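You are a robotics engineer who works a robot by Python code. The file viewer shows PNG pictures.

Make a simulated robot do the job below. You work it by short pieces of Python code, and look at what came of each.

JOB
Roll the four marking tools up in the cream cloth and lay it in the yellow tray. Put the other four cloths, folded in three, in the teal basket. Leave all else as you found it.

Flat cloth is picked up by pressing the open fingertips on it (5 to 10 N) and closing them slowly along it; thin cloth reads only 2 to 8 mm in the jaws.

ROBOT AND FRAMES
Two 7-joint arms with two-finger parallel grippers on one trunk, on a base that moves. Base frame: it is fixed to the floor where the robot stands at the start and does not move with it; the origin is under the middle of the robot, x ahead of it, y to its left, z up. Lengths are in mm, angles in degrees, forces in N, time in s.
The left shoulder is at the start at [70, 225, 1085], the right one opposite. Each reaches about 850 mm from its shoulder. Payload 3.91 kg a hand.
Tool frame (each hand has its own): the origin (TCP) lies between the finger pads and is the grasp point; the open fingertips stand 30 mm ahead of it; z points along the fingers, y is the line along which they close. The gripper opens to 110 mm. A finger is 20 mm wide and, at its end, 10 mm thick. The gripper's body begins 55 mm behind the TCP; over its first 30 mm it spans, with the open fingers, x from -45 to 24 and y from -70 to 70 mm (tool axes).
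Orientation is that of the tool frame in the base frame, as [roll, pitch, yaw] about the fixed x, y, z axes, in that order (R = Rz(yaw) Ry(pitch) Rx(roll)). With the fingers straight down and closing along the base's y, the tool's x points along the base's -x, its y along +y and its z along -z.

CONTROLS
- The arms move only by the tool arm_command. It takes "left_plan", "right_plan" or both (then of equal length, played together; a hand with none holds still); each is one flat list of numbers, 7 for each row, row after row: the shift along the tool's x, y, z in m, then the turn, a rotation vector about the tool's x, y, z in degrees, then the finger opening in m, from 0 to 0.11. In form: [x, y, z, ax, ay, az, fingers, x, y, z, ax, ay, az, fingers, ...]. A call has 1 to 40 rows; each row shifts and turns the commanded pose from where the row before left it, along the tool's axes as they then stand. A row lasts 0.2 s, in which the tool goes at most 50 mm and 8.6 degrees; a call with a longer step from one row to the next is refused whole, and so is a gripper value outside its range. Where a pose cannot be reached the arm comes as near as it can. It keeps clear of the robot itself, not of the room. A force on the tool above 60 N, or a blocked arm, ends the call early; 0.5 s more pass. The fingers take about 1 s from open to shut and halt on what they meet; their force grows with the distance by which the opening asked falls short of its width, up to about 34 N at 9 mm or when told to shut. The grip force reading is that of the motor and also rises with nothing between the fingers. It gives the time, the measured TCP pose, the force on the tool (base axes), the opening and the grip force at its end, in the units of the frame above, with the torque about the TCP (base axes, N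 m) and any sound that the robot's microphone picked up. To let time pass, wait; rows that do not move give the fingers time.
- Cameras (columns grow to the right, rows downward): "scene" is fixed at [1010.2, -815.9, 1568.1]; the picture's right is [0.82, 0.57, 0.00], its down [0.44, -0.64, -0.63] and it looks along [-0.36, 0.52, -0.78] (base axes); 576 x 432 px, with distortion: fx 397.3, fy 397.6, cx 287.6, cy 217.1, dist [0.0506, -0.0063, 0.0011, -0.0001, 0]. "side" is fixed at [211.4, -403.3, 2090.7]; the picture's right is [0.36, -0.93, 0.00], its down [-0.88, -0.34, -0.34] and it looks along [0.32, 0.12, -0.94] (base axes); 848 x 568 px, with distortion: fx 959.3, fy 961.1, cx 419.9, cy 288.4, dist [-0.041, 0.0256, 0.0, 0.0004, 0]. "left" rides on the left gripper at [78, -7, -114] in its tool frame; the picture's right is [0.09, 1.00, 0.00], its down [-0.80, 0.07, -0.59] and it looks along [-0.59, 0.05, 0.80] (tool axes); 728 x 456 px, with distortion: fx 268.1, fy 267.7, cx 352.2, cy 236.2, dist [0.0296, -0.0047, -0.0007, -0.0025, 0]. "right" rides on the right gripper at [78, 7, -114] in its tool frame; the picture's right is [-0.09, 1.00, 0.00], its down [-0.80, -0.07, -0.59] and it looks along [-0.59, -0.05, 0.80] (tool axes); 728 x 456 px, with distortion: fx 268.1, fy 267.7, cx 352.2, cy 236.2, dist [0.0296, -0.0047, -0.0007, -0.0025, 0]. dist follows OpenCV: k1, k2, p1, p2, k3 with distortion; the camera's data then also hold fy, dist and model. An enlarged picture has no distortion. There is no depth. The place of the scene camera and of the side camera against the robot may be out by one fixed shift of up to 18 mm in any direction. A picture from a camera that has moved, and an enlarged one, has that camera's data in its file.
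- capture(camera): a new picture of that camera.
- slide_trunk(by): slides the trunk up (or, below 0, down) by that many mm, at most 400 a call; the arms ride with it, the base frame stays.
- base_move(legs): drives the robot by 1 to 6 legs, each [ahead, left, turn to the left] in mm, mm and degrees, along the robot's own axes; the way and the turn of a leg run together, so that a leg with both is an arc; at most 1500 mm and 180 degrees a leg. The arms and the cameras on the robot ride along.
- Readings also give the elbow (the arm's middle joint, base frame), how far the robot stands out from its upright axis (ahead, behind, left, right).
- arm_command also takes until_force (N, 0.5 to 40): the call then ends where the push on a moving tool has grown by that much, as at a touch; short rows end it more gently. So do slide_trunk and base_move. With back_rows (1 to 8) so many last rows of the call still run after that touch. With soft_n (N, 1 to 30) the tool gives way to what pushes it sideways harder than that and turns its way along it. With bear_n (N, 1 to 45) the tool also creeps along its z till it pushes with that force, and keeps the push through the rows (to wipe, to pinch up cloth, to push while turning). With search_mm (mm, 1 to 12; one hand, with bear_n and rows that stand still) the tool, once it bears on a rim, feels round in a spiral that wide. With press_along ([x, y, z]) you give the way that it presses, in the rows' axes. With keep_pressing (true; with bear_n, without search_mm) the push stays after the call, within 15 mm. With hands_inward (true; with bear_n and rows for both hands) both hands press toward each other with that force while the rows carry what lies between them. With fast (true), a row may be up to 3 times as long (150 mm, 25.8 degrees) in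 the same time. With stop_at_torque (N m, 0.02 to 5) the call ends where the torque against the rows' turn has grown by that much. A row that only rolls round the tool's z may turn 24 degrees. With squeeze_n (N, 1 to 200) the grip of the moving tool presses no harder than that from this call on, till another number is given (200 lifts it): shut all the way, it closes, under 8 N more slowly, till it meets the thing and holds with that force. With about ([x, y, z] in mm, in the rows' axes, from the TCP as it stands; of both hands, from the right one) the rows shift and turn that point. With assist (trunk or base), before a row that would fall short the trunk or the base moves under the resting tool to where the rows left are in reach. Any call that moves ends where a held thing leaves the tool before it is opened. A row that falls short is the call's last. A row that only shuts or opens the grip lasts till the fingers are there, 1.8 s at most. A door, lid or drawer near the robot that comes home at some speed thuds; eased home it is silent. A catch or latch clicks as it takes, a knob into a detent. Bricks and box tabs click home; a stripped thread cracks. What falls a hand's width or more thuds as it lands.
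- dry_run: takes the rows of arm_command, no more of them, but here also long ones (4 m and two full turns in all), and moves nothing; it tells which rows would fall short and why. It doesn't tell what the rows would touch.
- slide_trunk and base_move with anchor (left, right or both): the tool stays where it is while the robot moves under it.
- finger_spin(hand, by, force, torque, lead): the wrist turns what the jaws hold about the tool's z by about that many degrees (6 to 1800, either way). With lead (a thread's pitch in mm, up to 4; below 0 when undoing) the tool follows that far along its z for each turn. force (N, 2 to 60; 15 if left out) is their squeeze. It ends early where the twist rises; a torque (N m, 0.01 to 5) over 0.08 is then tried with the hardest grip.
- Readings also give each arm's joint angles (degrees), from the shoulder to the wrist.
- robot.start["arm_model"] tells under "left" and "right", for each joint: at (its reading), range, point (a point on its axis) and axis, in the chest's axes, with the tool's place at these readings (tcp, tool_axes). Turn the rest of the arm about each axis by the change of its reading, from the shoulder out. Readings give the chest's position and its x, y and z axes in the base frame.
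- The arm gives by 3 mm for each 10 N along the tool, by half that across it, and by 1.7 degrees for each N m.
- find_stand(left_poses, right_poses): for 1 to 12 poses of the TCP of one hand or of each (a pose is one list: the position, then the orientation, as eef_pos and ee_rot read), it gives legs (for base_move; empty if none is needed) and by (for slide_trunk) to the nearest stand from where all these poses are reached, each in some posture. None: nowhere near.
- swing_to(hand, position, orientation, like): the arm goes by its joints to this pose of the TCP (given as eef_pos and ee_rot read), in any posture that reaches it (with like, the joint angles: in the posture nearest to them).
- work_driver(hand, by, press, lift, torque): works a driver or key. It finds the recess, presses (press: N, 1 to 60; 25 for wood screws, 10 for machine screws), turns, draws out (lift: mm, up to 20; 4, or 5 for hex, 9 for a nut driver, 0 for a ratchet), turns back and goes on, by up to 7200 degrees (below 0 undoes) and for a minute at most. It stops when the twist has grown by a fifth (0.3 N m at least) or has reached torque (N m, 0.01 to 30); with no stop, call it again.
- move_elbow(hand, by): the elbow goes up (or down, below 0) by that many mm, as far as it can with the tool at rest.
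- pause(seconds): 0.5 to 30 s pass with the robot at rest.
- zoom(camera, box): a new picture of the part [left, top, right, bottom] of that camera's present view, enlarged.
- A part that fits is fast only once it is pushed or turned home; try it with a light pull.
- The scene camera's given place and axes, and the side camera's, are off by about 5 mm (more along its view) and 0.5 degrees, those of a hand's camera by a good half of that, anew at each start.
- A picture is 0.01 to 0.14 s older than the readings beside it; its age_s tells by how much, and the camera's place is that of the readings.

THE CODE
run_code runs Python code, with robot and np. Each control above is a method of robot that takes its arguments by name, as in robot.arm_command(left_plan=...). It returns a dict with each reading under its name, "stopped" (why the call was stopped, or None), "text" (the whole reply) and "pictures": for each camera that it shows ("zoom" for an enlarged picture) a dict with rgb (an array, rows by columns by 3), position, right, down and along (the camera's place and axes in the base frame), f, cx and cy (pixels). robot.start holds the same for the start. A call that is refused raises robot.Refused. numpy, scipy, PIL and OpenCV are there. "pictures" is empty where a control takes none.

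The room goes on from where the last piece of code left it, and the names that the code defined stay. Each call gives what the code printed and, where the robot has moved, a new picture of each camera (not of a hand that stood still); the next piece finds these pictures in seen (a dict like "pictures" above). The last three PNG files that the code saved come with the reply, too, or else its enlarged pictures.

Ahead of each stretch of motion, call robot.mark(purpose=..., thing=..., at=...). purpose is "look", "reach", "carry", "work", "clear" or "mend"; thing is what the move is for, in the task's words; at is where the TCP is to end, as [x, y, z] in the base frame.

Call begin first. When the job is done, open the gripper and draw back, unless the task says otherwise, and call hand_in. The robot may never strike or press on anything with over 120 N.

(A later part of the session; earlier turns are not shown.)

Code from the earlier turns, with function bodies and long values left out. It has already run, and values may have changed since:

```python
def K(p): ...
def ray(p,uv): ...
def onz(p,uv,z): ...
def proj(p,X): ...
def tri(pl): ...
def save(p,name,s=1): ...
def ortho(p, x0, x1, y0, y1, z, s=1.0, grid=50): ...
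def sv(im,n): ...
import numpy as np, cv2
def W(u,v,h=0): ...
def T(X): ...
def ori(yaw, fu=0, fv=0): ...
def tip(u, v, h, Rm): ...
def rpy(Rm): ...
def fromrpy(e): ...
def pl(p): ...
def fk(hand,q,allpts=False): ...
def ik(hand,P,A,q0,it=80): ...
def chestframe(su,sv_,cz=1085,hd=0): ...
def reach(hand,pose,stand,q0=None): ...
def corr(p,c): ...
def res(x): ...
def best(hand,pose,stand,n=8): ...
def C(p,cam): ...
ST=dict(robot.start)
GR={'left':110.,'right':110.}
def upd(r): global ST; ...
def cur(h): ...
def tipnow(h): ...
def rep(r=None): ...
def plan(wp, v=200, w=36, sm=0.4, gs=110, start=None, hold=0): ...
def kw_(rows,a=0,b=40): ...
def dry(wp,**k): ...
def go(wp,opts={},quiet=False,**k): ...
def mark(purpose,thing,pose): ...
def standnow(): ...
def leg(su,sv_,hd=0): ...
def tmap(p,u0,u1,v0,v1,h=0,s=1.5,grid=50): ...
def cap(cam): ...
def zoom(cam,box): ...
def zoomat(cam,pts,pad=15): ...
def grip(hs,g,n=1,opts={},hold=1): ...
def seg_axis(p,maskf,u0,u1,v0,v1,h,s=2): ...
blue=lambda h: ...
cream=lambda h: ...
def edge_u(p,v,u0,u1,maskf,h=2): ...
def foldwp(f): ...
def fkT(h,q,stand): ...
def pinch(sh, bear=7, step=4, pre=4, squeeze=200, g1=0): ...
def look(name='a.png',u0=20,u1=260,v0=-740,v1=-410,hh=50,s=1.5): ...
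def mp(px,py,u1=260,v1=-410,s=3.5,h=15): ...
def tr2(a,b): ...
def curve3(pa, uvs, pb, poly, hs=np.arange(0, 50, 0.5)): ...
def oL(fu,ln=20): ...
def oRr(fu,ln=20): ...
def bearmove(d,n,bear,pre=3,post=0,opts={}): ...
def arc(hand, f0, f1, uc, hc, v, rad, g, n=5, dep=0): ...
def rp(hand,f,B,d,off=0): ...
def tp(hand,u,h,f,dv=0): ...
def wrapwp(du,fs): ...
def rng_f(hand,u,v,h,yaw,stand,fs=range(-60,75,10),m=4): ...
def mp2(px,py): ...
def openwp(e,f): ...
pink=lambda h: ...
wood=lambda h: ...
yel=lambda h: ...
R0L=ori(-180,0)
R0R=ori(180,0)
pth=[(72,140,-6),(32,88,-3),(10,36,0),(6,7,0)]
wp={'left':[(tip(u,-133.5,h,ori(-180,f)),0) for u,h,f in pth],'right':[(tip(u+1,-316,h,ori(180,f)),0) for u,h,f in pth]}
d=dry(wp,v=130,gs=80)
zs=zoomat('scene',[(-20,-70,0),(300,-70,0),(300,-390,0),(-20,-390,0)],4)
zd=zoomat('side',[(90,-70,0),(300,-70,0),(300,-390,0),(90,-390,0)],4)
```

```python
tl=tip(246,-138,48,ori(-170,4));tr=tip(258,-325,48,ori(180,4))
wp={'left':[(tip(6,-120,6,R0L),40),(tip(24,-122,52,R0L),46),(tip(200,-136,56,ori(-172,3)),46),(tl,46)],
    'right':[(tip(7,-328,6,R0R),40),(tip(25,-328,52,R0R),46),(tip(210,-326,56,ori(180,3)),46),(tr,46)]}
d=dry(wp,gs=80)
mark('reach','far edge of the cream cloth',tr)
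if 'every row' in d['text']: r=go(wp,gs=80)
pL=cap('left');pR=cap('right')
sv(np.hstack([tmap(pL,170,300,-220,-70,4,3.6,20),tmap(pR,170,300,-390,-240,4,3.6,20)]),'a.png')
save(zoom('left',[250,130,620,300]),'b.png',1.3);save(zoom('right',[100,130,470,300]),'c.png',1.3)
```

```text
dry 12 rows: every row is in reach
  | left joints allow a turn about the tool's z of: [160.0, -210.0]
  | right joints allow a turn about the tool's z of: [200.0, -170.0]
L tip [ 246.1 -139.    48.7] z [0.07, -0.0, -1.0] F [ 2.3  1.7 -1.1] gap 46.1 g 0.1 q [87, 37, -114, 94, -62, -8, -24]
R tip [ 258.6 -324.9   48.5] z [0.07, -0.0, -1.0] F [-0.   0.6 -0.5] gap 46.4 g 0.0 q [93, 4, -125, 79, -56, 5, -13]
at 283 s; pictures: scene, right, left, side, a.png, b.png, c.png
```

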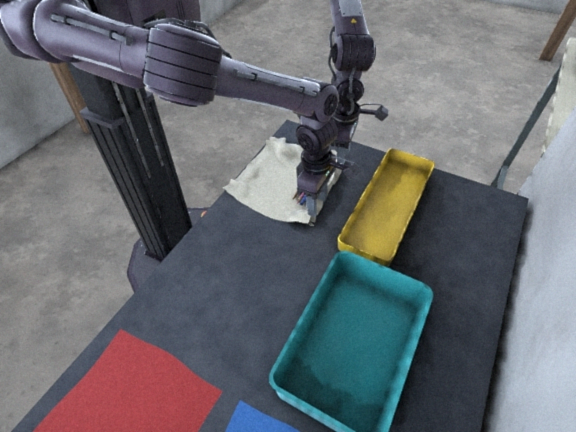

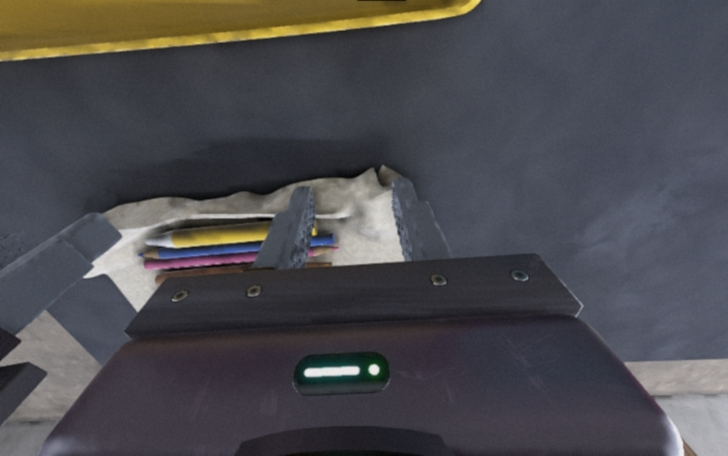

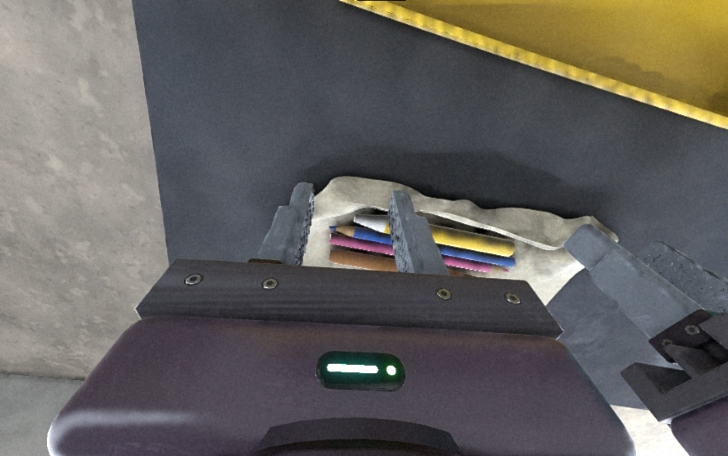

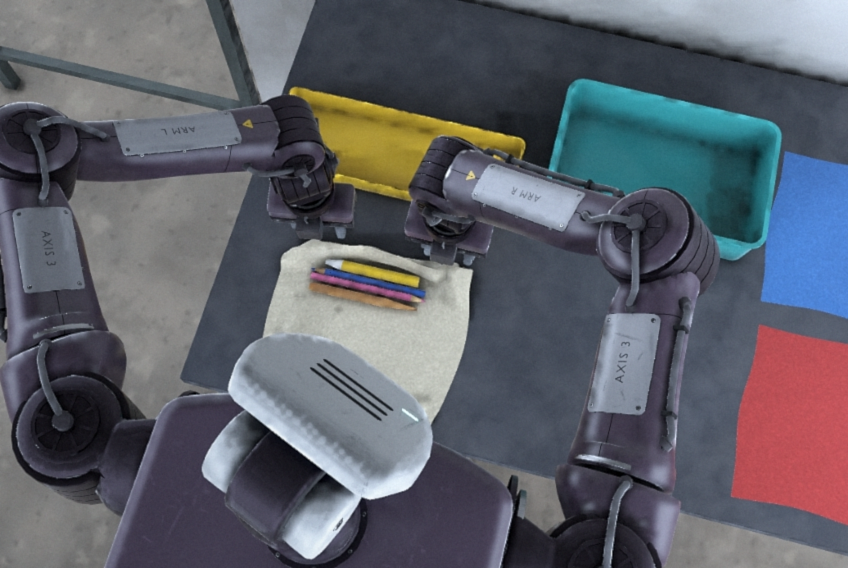

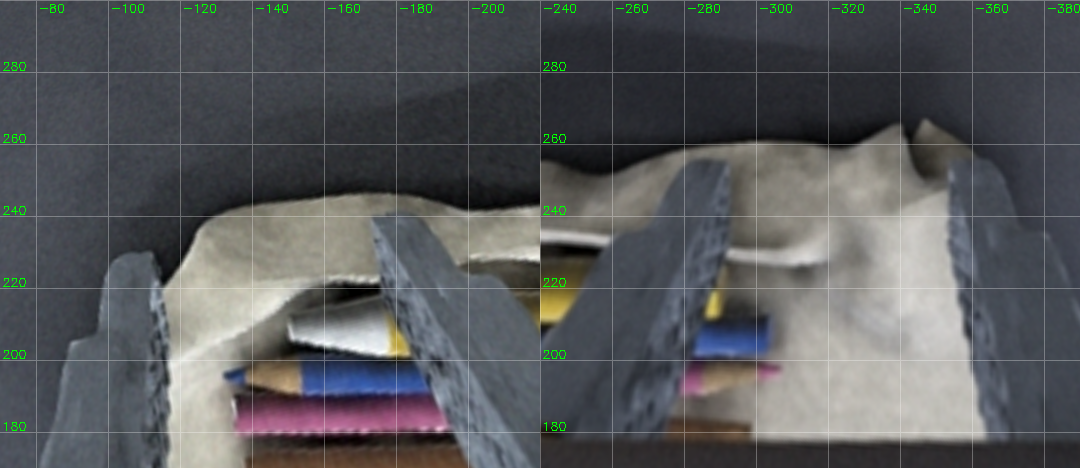

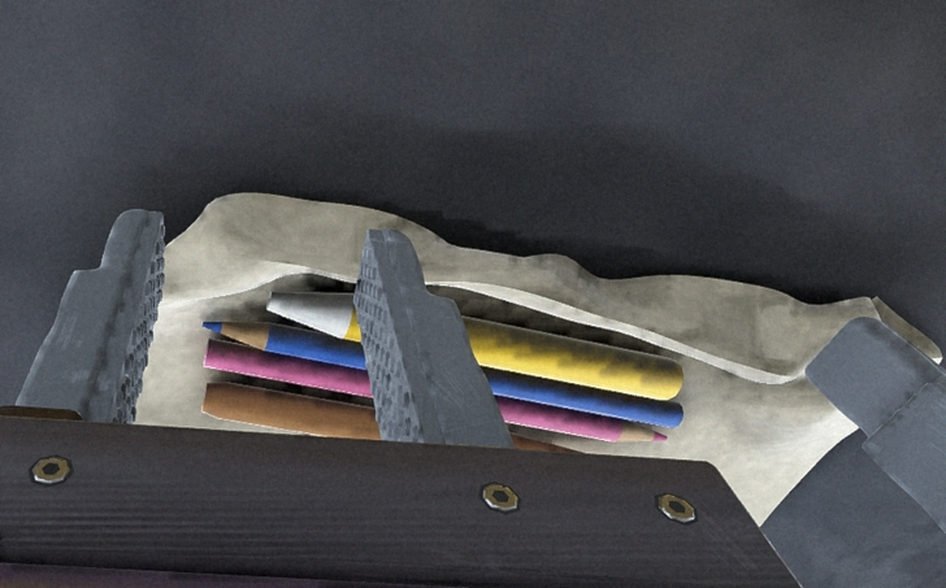

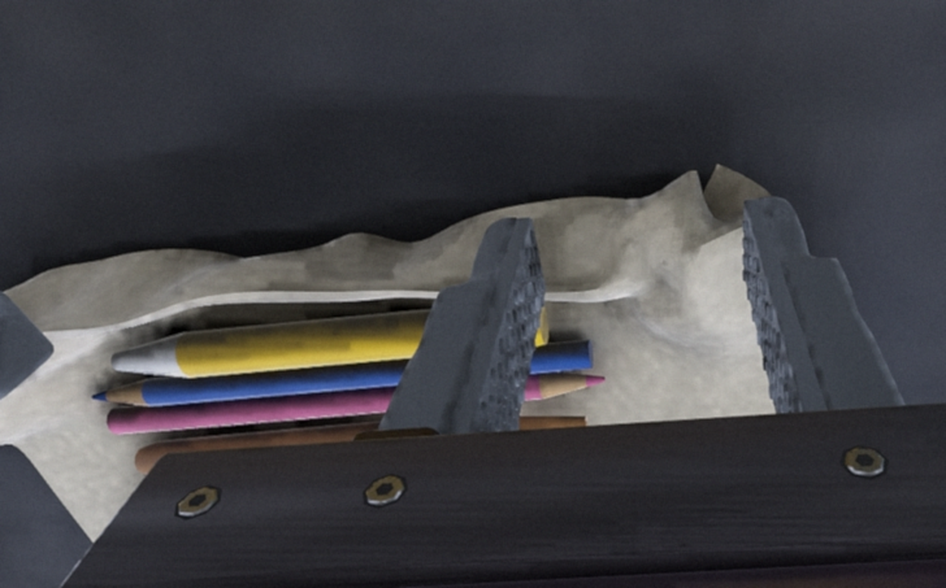

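```python
RL=ori(-175,4);RR=ori(180,4)
wp={'left':[(tip(246,-147,28,RL),46),(tip(256,-147,7,RL),46,40)],'right':[(tip(251,-325,28,RR),46),(tip(261,-325,7,RR),46,40)]}
mark('reach','far edge of the cream cloth',wp['right'][-1][0])
r=go(wp,v=90)
zd=zoomat('side',[(150,-70,0),(300,-70,0),(300,-390,0),(150,-390,0)],4);save(zd,'a.png',1.2)
save(zoom('left',[250,130,620,300]),'b.png',1.3);save(zoom('right',[100,130,470,300]),'c.png',1.3)
```

```text
| left joints allow a turn about the tool's z of: [150.0, -220.0]
  | right joints allow a turn about the tool's z of: [220.0, -170.0]
L tip [ 255.8 -146.7    7.4] z [0.07, 0.0, -1.0] F [ 2.6  3.9 -0.7] gap 46.1 g 0.1 q [83, 32, -116, 86, -58, -8, -31]
R tip [ 261.1 -325.1    7.1] z [0.07, -0.0, -1.0] F [-0.9 -0.1  0.3] gap 46.4 g 0.1 q [88, 1, -127, 73, -53, 4, -14]
at 285 s; pictures: scene, right, left, side, a.png, b.png, c.png
```

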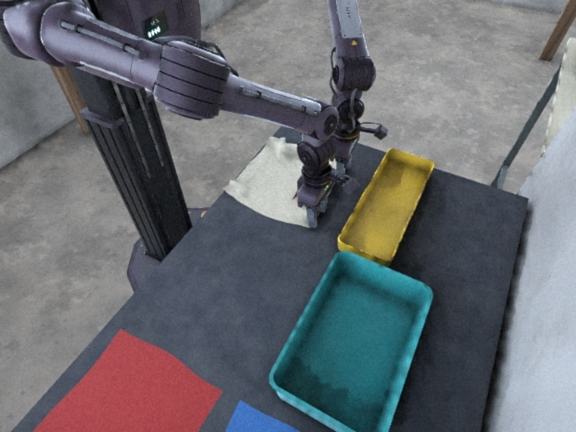

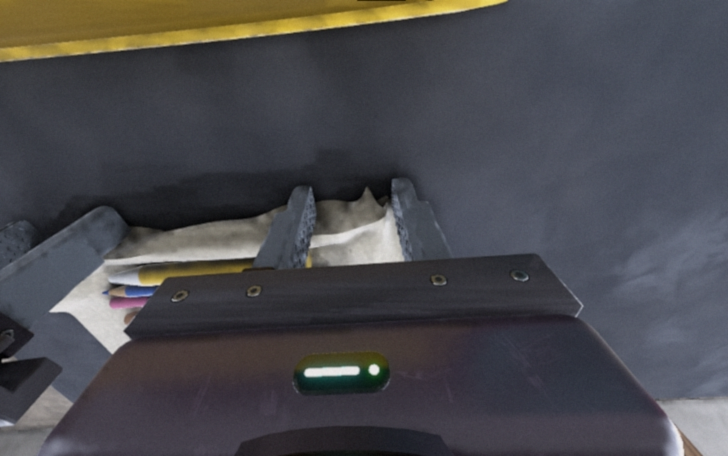

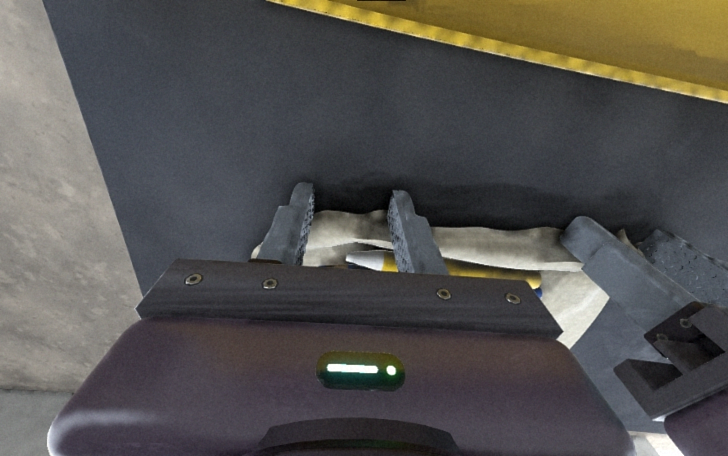

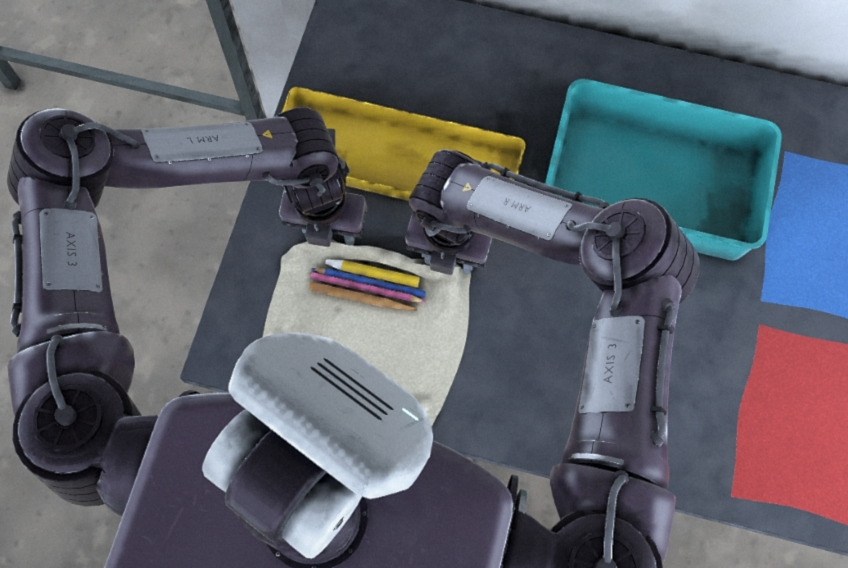

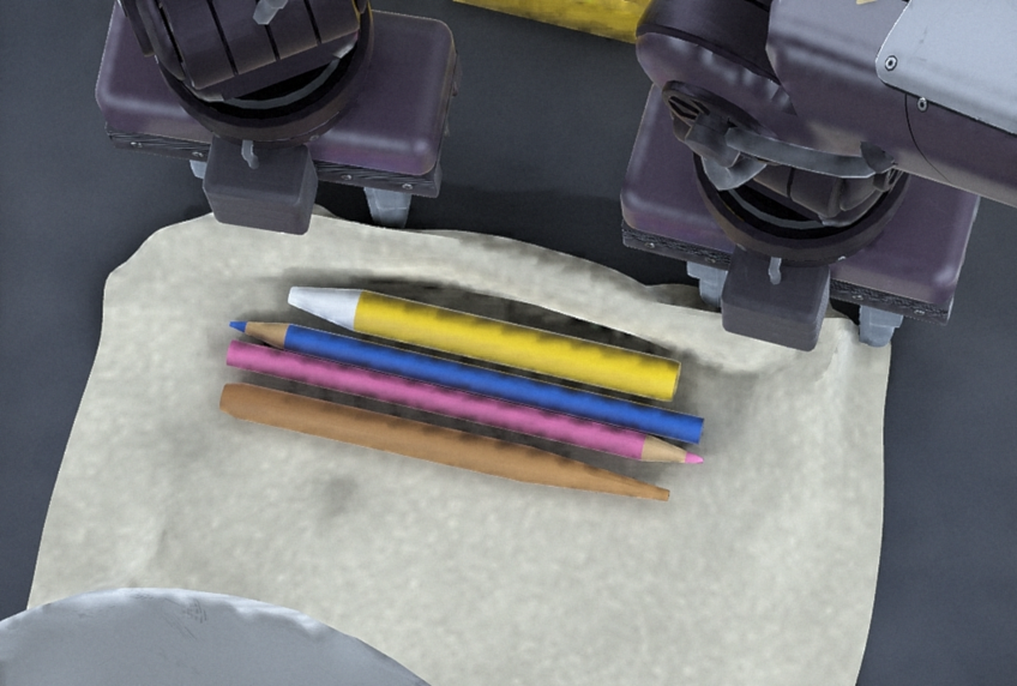

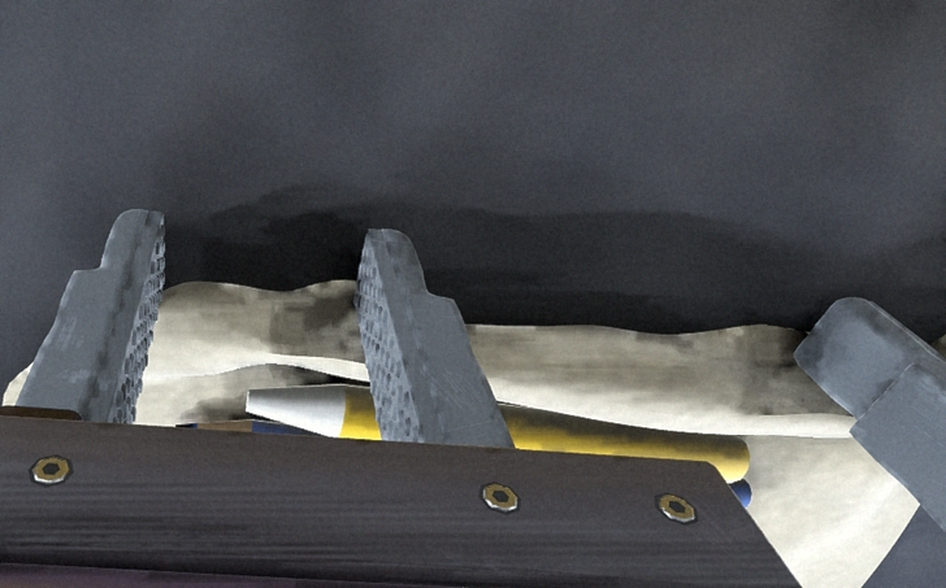

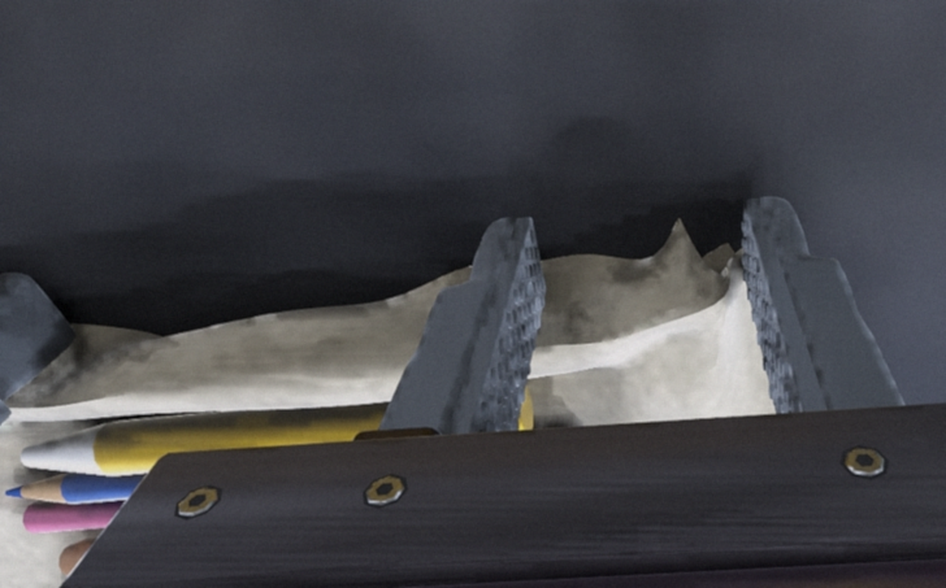

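```python
mark('work','pinch far edge of the cream cloth',tip(258,-315,4,RR))
go({'right':[(tip(258,-325,6.5,RR),46,40)]},quiet=True)
r=pinch({'right':(0,11)},bear=6,step=6.6,pre=3)
if ST['right_finger_gap']<5:
    wp={'right':[(tip(268,-316,14,RR),0,50),(tip(303,-320,12,RR),0,50)],'left':[(tip(262,-145,36,RL),46),(tip(270,-143,40,RL),46)]}
    mark('work','draw out far edge of the cream cloth',wp['right'][-1][0])
    r=go(wp)
zd=zoomat('side',[(150,-70,0),(330,-70,0),(330,-390,0),(150,-390,0)],4);save(zd,'a.png',1.2)
save(zoom('left',[250,130,620,300]),'b.png',1.3);save(zoom('right',[50,130,420,300]),'c.png',1.3)
```

```text
| right joints allow a turn about the tool's z of: [280.0, -170.0]
L tip [ 256.1 -146.6    7.5] z [0.07, 0.0, -1.0] F [1.9 2.  0.5] gap 46.1 g 0.1 q [83, 32, -116, 86, -58, -8, -31]
R tip [ 258.9 -313.7    4.8] z [0.06, -0.0, -1.0] F [-0.5 -1.6  6.9] gap 2.6 g 30.6 q [87, -1, -127, 70, -53, 5, -15]
  | left joints allow a turn about the tool's z of: [150.0, -220.0]
  | right joints allow a turn about the tool's z of: [300.0, -160.0]
L tip [ 270.2 -143.1   39.7] z [0.07, 0.0, -1.0] F [ 0.6  2.7 -0.3] gap 46.1 g 0.1 q [86, 33, -114, 87, -61, -6, -32]
R tip [ 302.5 -319.9    9.5] z [0.07, 0.0, -1.0] F [-0.2  0.4 -0.4] gap 2.6 g 30.1 q [86, -3, -128, 60, -53, 10, -20]
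at 291 s; pictures: scene, right, left, side, a.png, b.png, c.png
```

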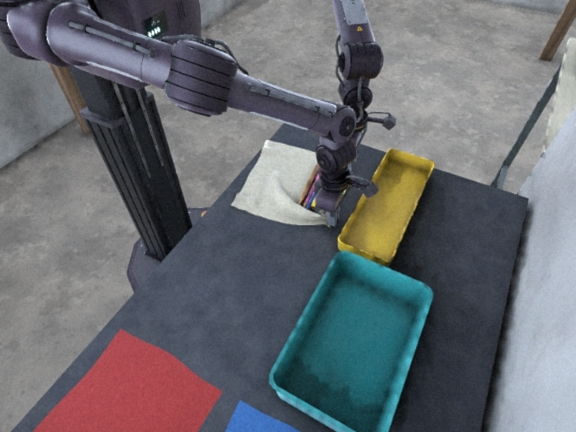

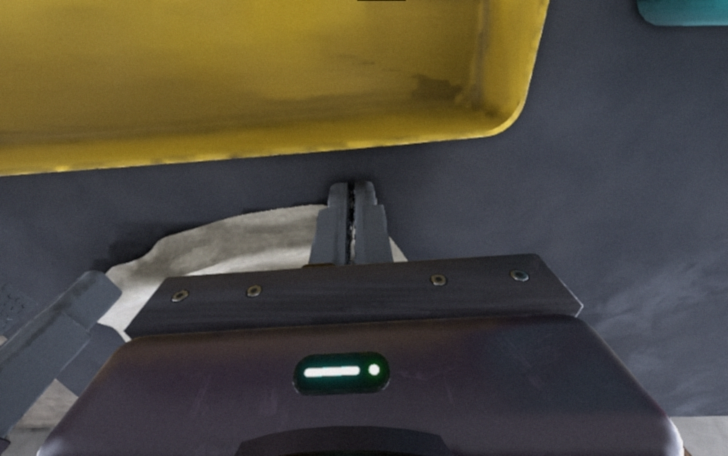

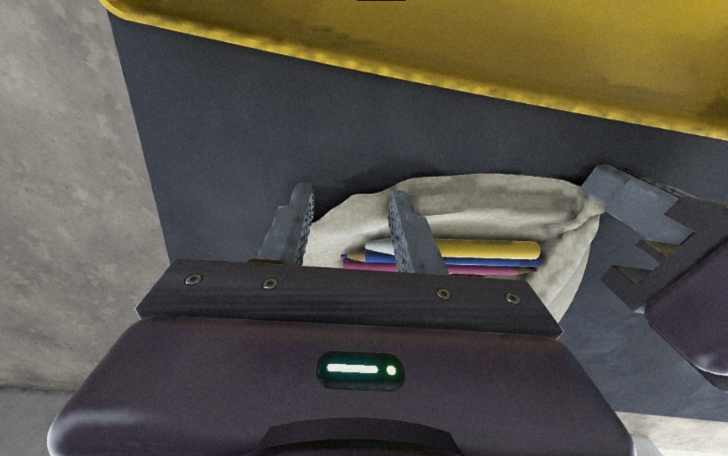

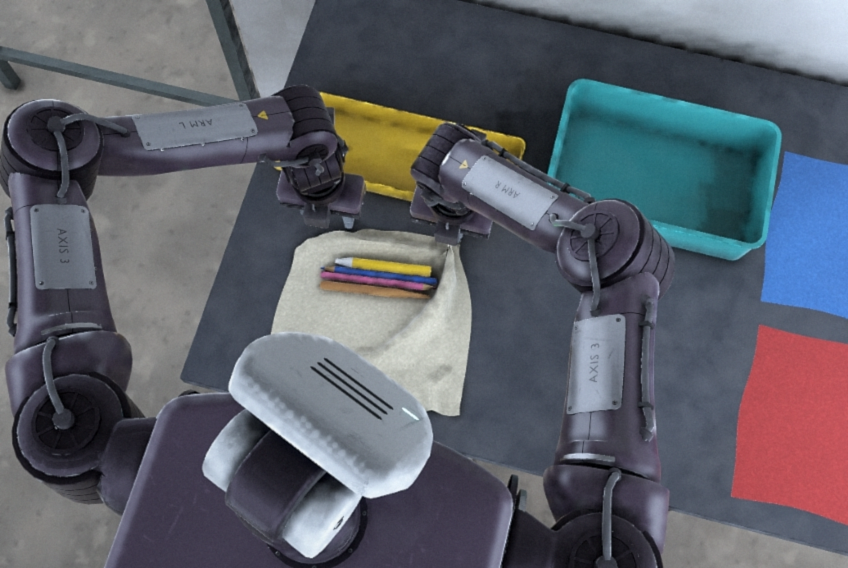

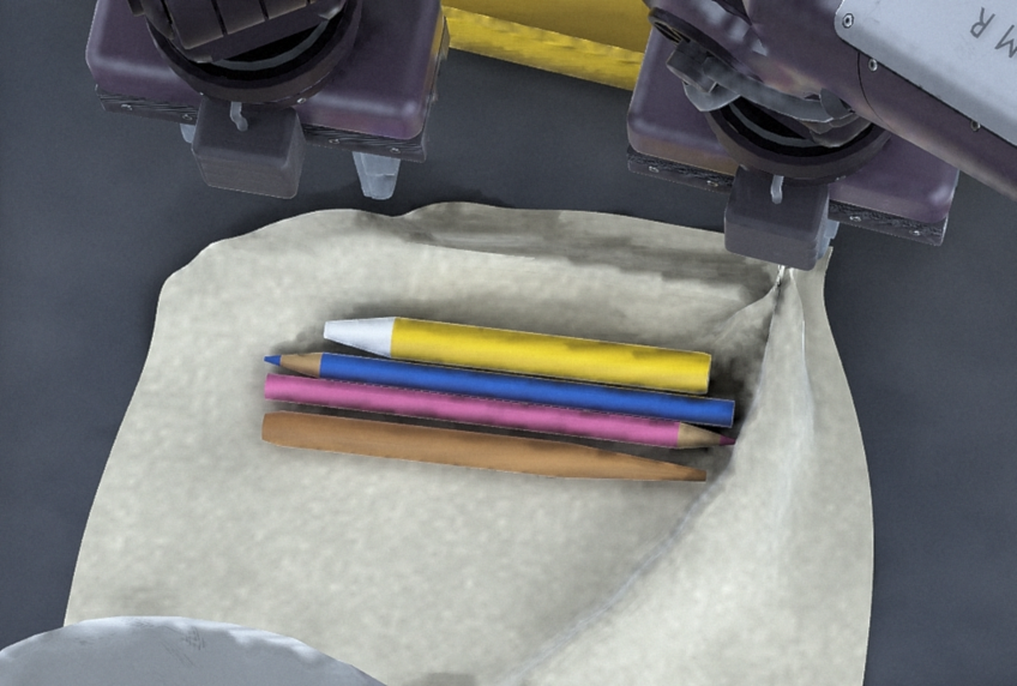

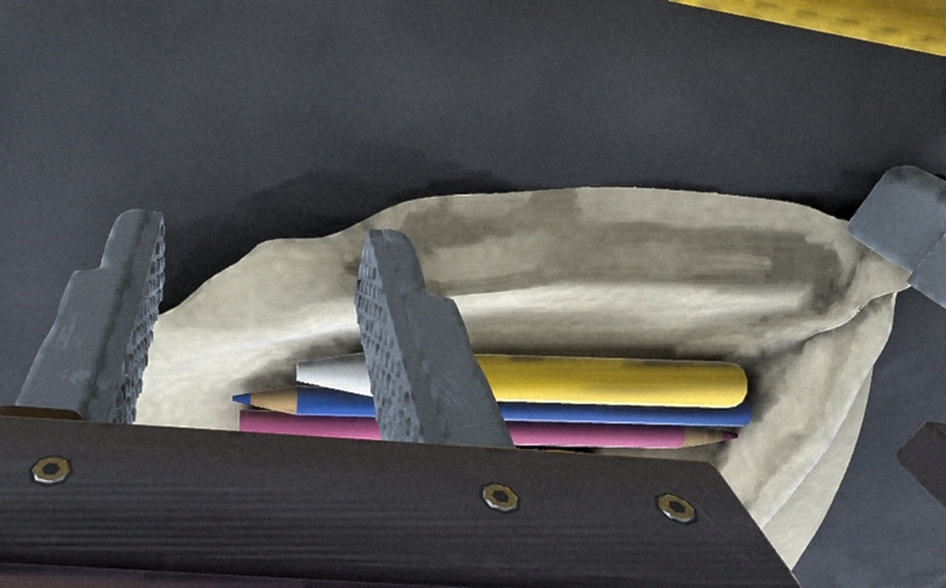

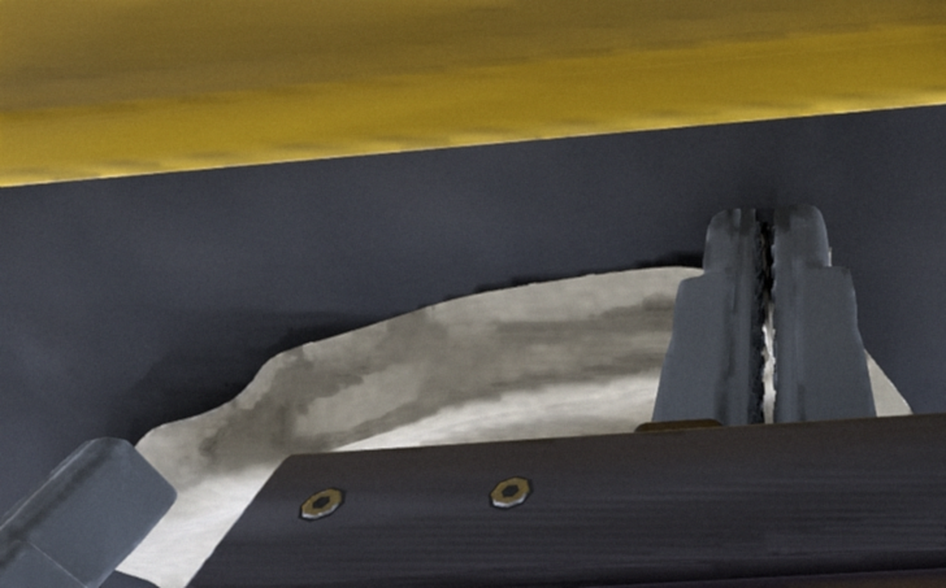

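```python
pL=cap('left');pR=cap('right')
zs=zoomat('scene',[(0,-70,0),(330,-70,0),(330,-390,0),(0,-390,0)],4)
sv(np.vstack([tmap(zd,170,320,-380,-60,4,3,20),tmap(pL,170,320,-380,-60,4,3,20)]),'a.png')
sv(tmap(zs,-20,330,-400,-50,4,2.4,20),'b.png')
for n,m,hh in (('yel',yel,10),('blue',blue,7),('wood',wood,8)): print(n,seg_axis(zd,m,160,280,-340,-100,hh))
```

```text
yel (array([ 224.7, -188.5]), array([ 240.4, -302.6]), np.float64(7.827461183169297))
blue (array([ 208.9, -166.1]), array([ 228.6, -314.6]), np.float64(7.566821096366377))
wood (array([ 180.3, -152.9]), array([ 203.1, -311.3]), np.float64(8.184092880831948))
at 291 s; pictures: a.png, b.png
```

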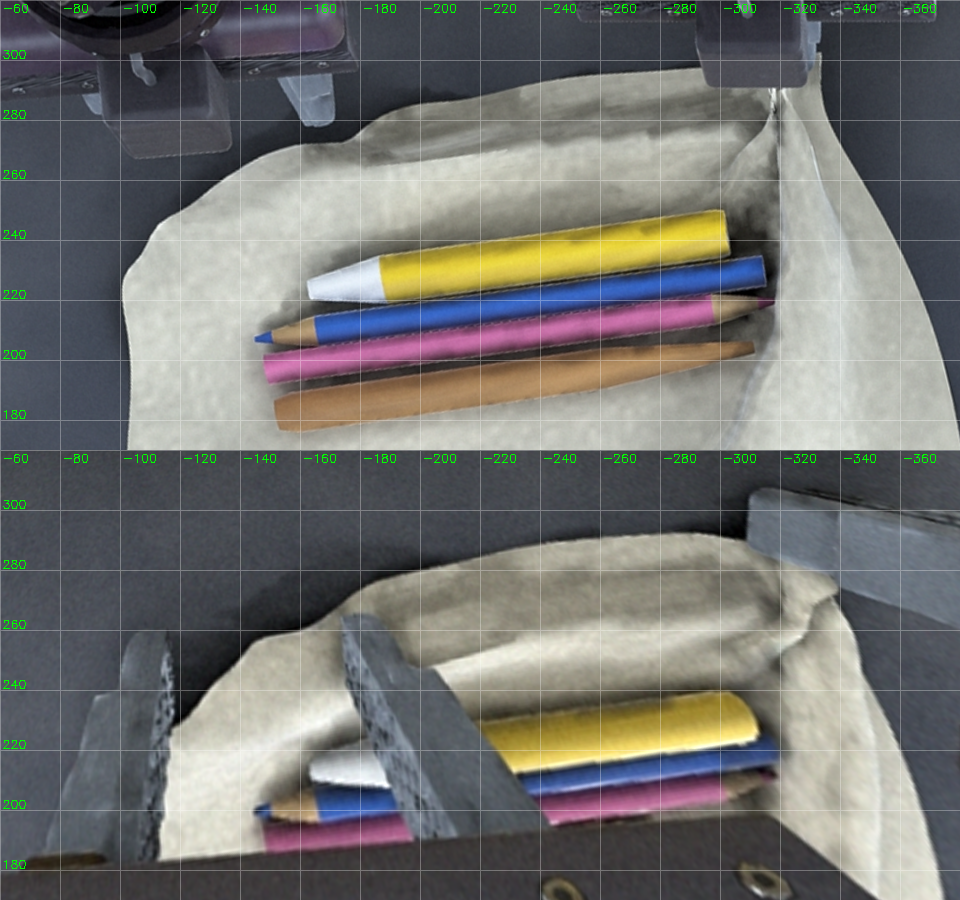

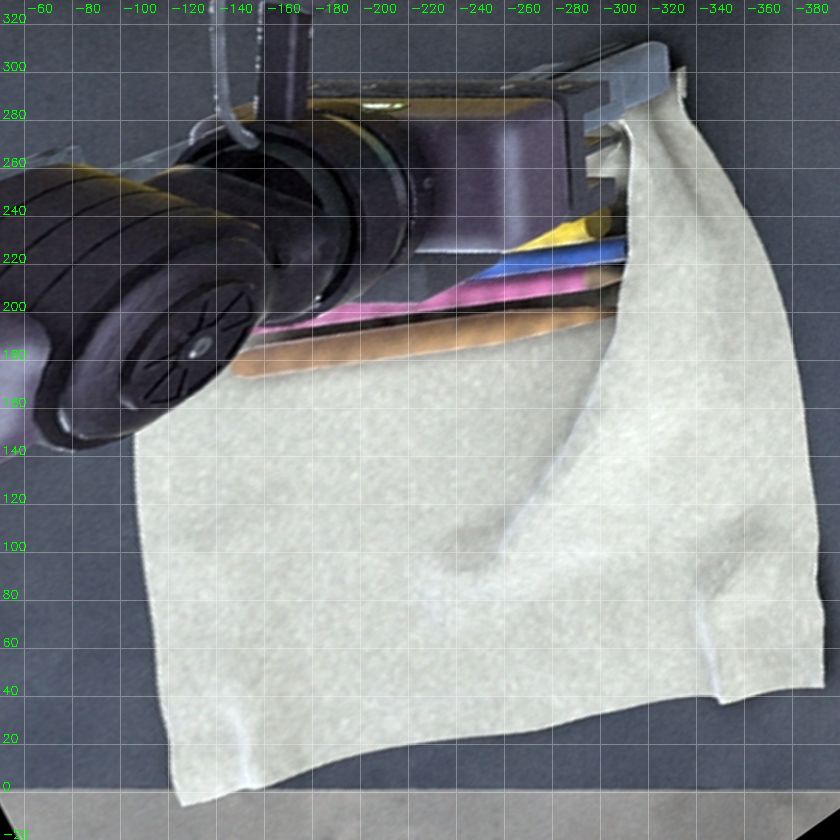

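```python
RL=ori(-158,3)
tl=tip(263,-150,7,RL)
mark('reach','far edge of the cream cloth',tl)
go({'left':[(tip(263,-149,26,RL),46),(tl,46,60)]},quiet=True)
mark('work','pinch far edge of the cream cloth',tl)
r=pinch({'left':(4.5,-11)},bear=6,step=6.6,pre=3)
if ST['left_finger_gap']<6:
    wp={'left':[(tip(272,-159,14,ori(-165,4)),0,50),(tip(302,-152,13,ori(-180,4)),0,50)],'right':[(tip(305,-318,13,RR),0),(tip(310,-314,13,RR),0)]}
    mark('work','square the cream cloth',wp['left'][-1][0])
    r=go(wp)
zd=zoomat('side',[(150,-70,0),(330,-70,0),(330,-390,0),(150,-390,0)],4)
zs=zoomat('scene',[(0,-70,0),(330,-70,0),(330,-390,0),(0,-390,0)],4)
sv(tmap(zd,170,330,-380,-60,4,3,20),'a.png');sv(tmap(zs,-20,330,-400,-50,4,2.2,20),'b.png')
for n,m,hh in (('yel',yel,10),('blue',blue,7),('wood',wood,8)): print(n,seg_axis(zd,m,160,290,-340,-100,hh))
```

```text
| left joints allow a turn about the tool's z of: [170.0, -210.0]
L tip [ 268.  -161.7    4.1] z [0.05, -0.01, -1.0] F [1.8 1.  4.7] gap 2.0 g 30.7 q [79, 30, -111, 80, -60, -7, -17]
R tip [ 302.1 -318.8    9.6] z [0.07, 0.01, -1.0] F [-1.   3.9 -0.1] gap 2.6 g 29.9 q [86, -3, -128, 60, -53, 10, -20]
  | left joints allow a turn about the tool's z of: [150.0, -240.0]
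  | right joints allow a turn about the tool's z of: [300.0, -160.0]
L tip [ 301.5 -154.4   11.1] z [0.07, -0.01, -1.0] F [ 1.3 -3.2  0. ] gap 2.0 g 31.1 q [83, 27, -115, 75, -58, -2, -40]
R tip [ 310.3 -312.9   13.3] z [0.07, 0.01, -1.0] F [-0.4  6.  -0.2] gap 2.9 g 29.8 q [85, -3, -124, 57, -56, 10, -23]
yel (array([ 247.2, -186.7]), array([ 246.3, -302.2]), np.float64(-0.44918154385628295))
blue (array([ 233.6, -164.2]), array([ 233. , -313.7]), np.float64(-0.21858149052102901))
wood (array([ 211.5, -151. ]), array([ 201.5, -308.3]), np.float64(-3.617472978338381))
at 297 s; pictures: scene, right, left, side, a.png, b.png
```

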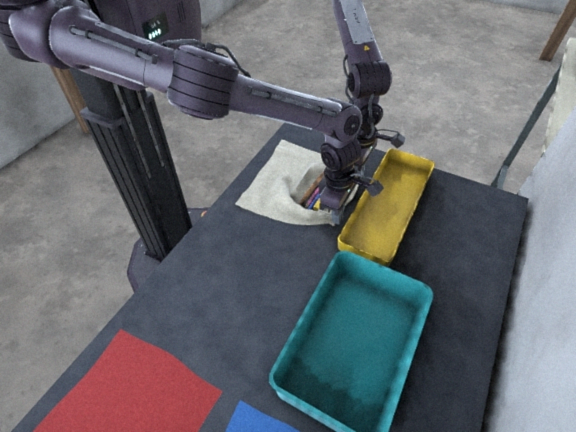

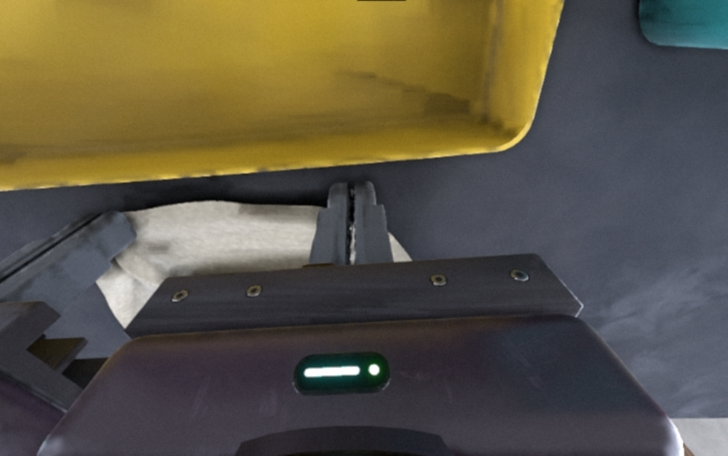

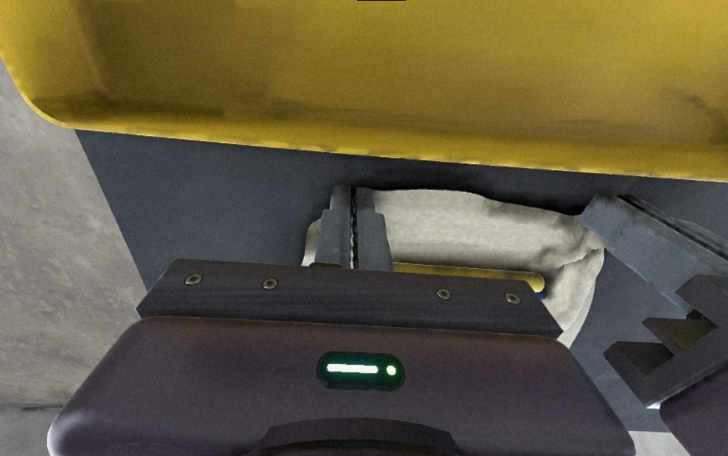

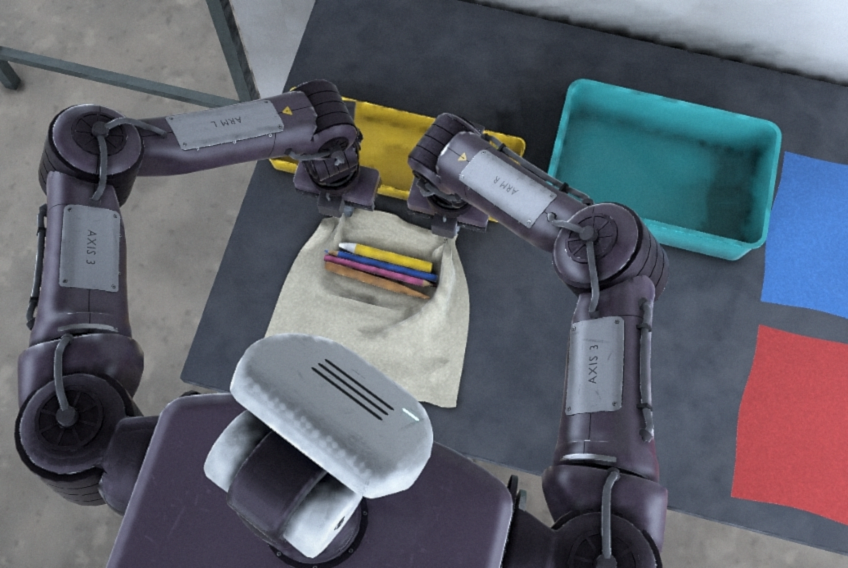

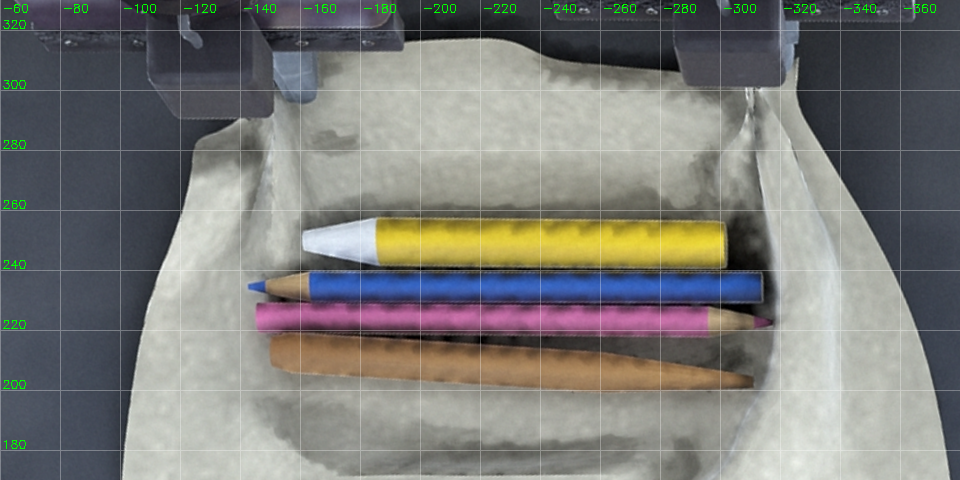

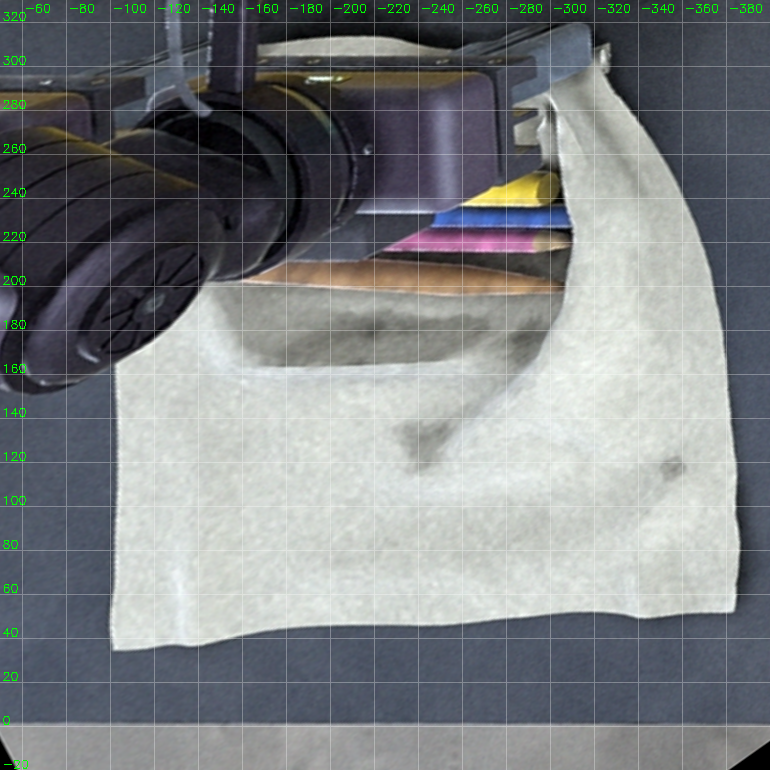

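```python
print(tipnow('left'), tipnow('right'), GR)
pl=[(292,38,12),(270,56,22),(243,56,32),(222,43,41),(211,28,46)]
pr=[(298,42,12),(272,62,22),(242,61,32),(219,46,41),(207,28,46)]
wp={'left':[(tip(u,-156,h,ori(-180,f)),0) for u,h,f in pl],'right':[(tip(u,-311,h,ori(180,f)),0) for u,h,f in pr]}
d=dry(wp,v=80)
mark('work','fold cream cloth over the tools',wp['right'][-1][0])
if 'every row' in d['text']: r=go(wp,v=80)
z=look('b.png',100,300,-400,-80,60,1.6)
zd=zoomat('side',[(150,-70,0),(300,-70,0),(300,-390,0),(150,-390,0)],4)
sv(np.vstack([tmap(z,150,290,-390,-70,15,3,20),tmap(zd,150,290,-390,-70,15,3,20)]),'a.png')
```

```text
[ 301.5 -154.4   11.1] [ 310.3 -312.9   13.3] {'left': np.float64(0.0), 'right': np.float64(0.0)}
dry 12 rows: every row is in reach
  | left joints allow a turn about the tool's z of: [120.0, -360.0]
  | right joints allow a turn about the tool's z of: [360.0, -60.0]
L tip [ 210.4 -155.7   28. ] z [0.72, 0.0, -0.7] F [ 2.2 -2.1 -0.6] gap 2.0 g 30.1 q [83, 41, -144, 117, 8, -64, -60]
R tip [ 207.4 -311.5   28.2] z [0.72, 0.0, -0.69] F [1.7 4.2 3.3] gap 2.6 g 30.6 q [80, -3, -129, 98, -66, -60, 19]
at 299 s; pictures: scene, right, left, side, b.png, a.png
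```

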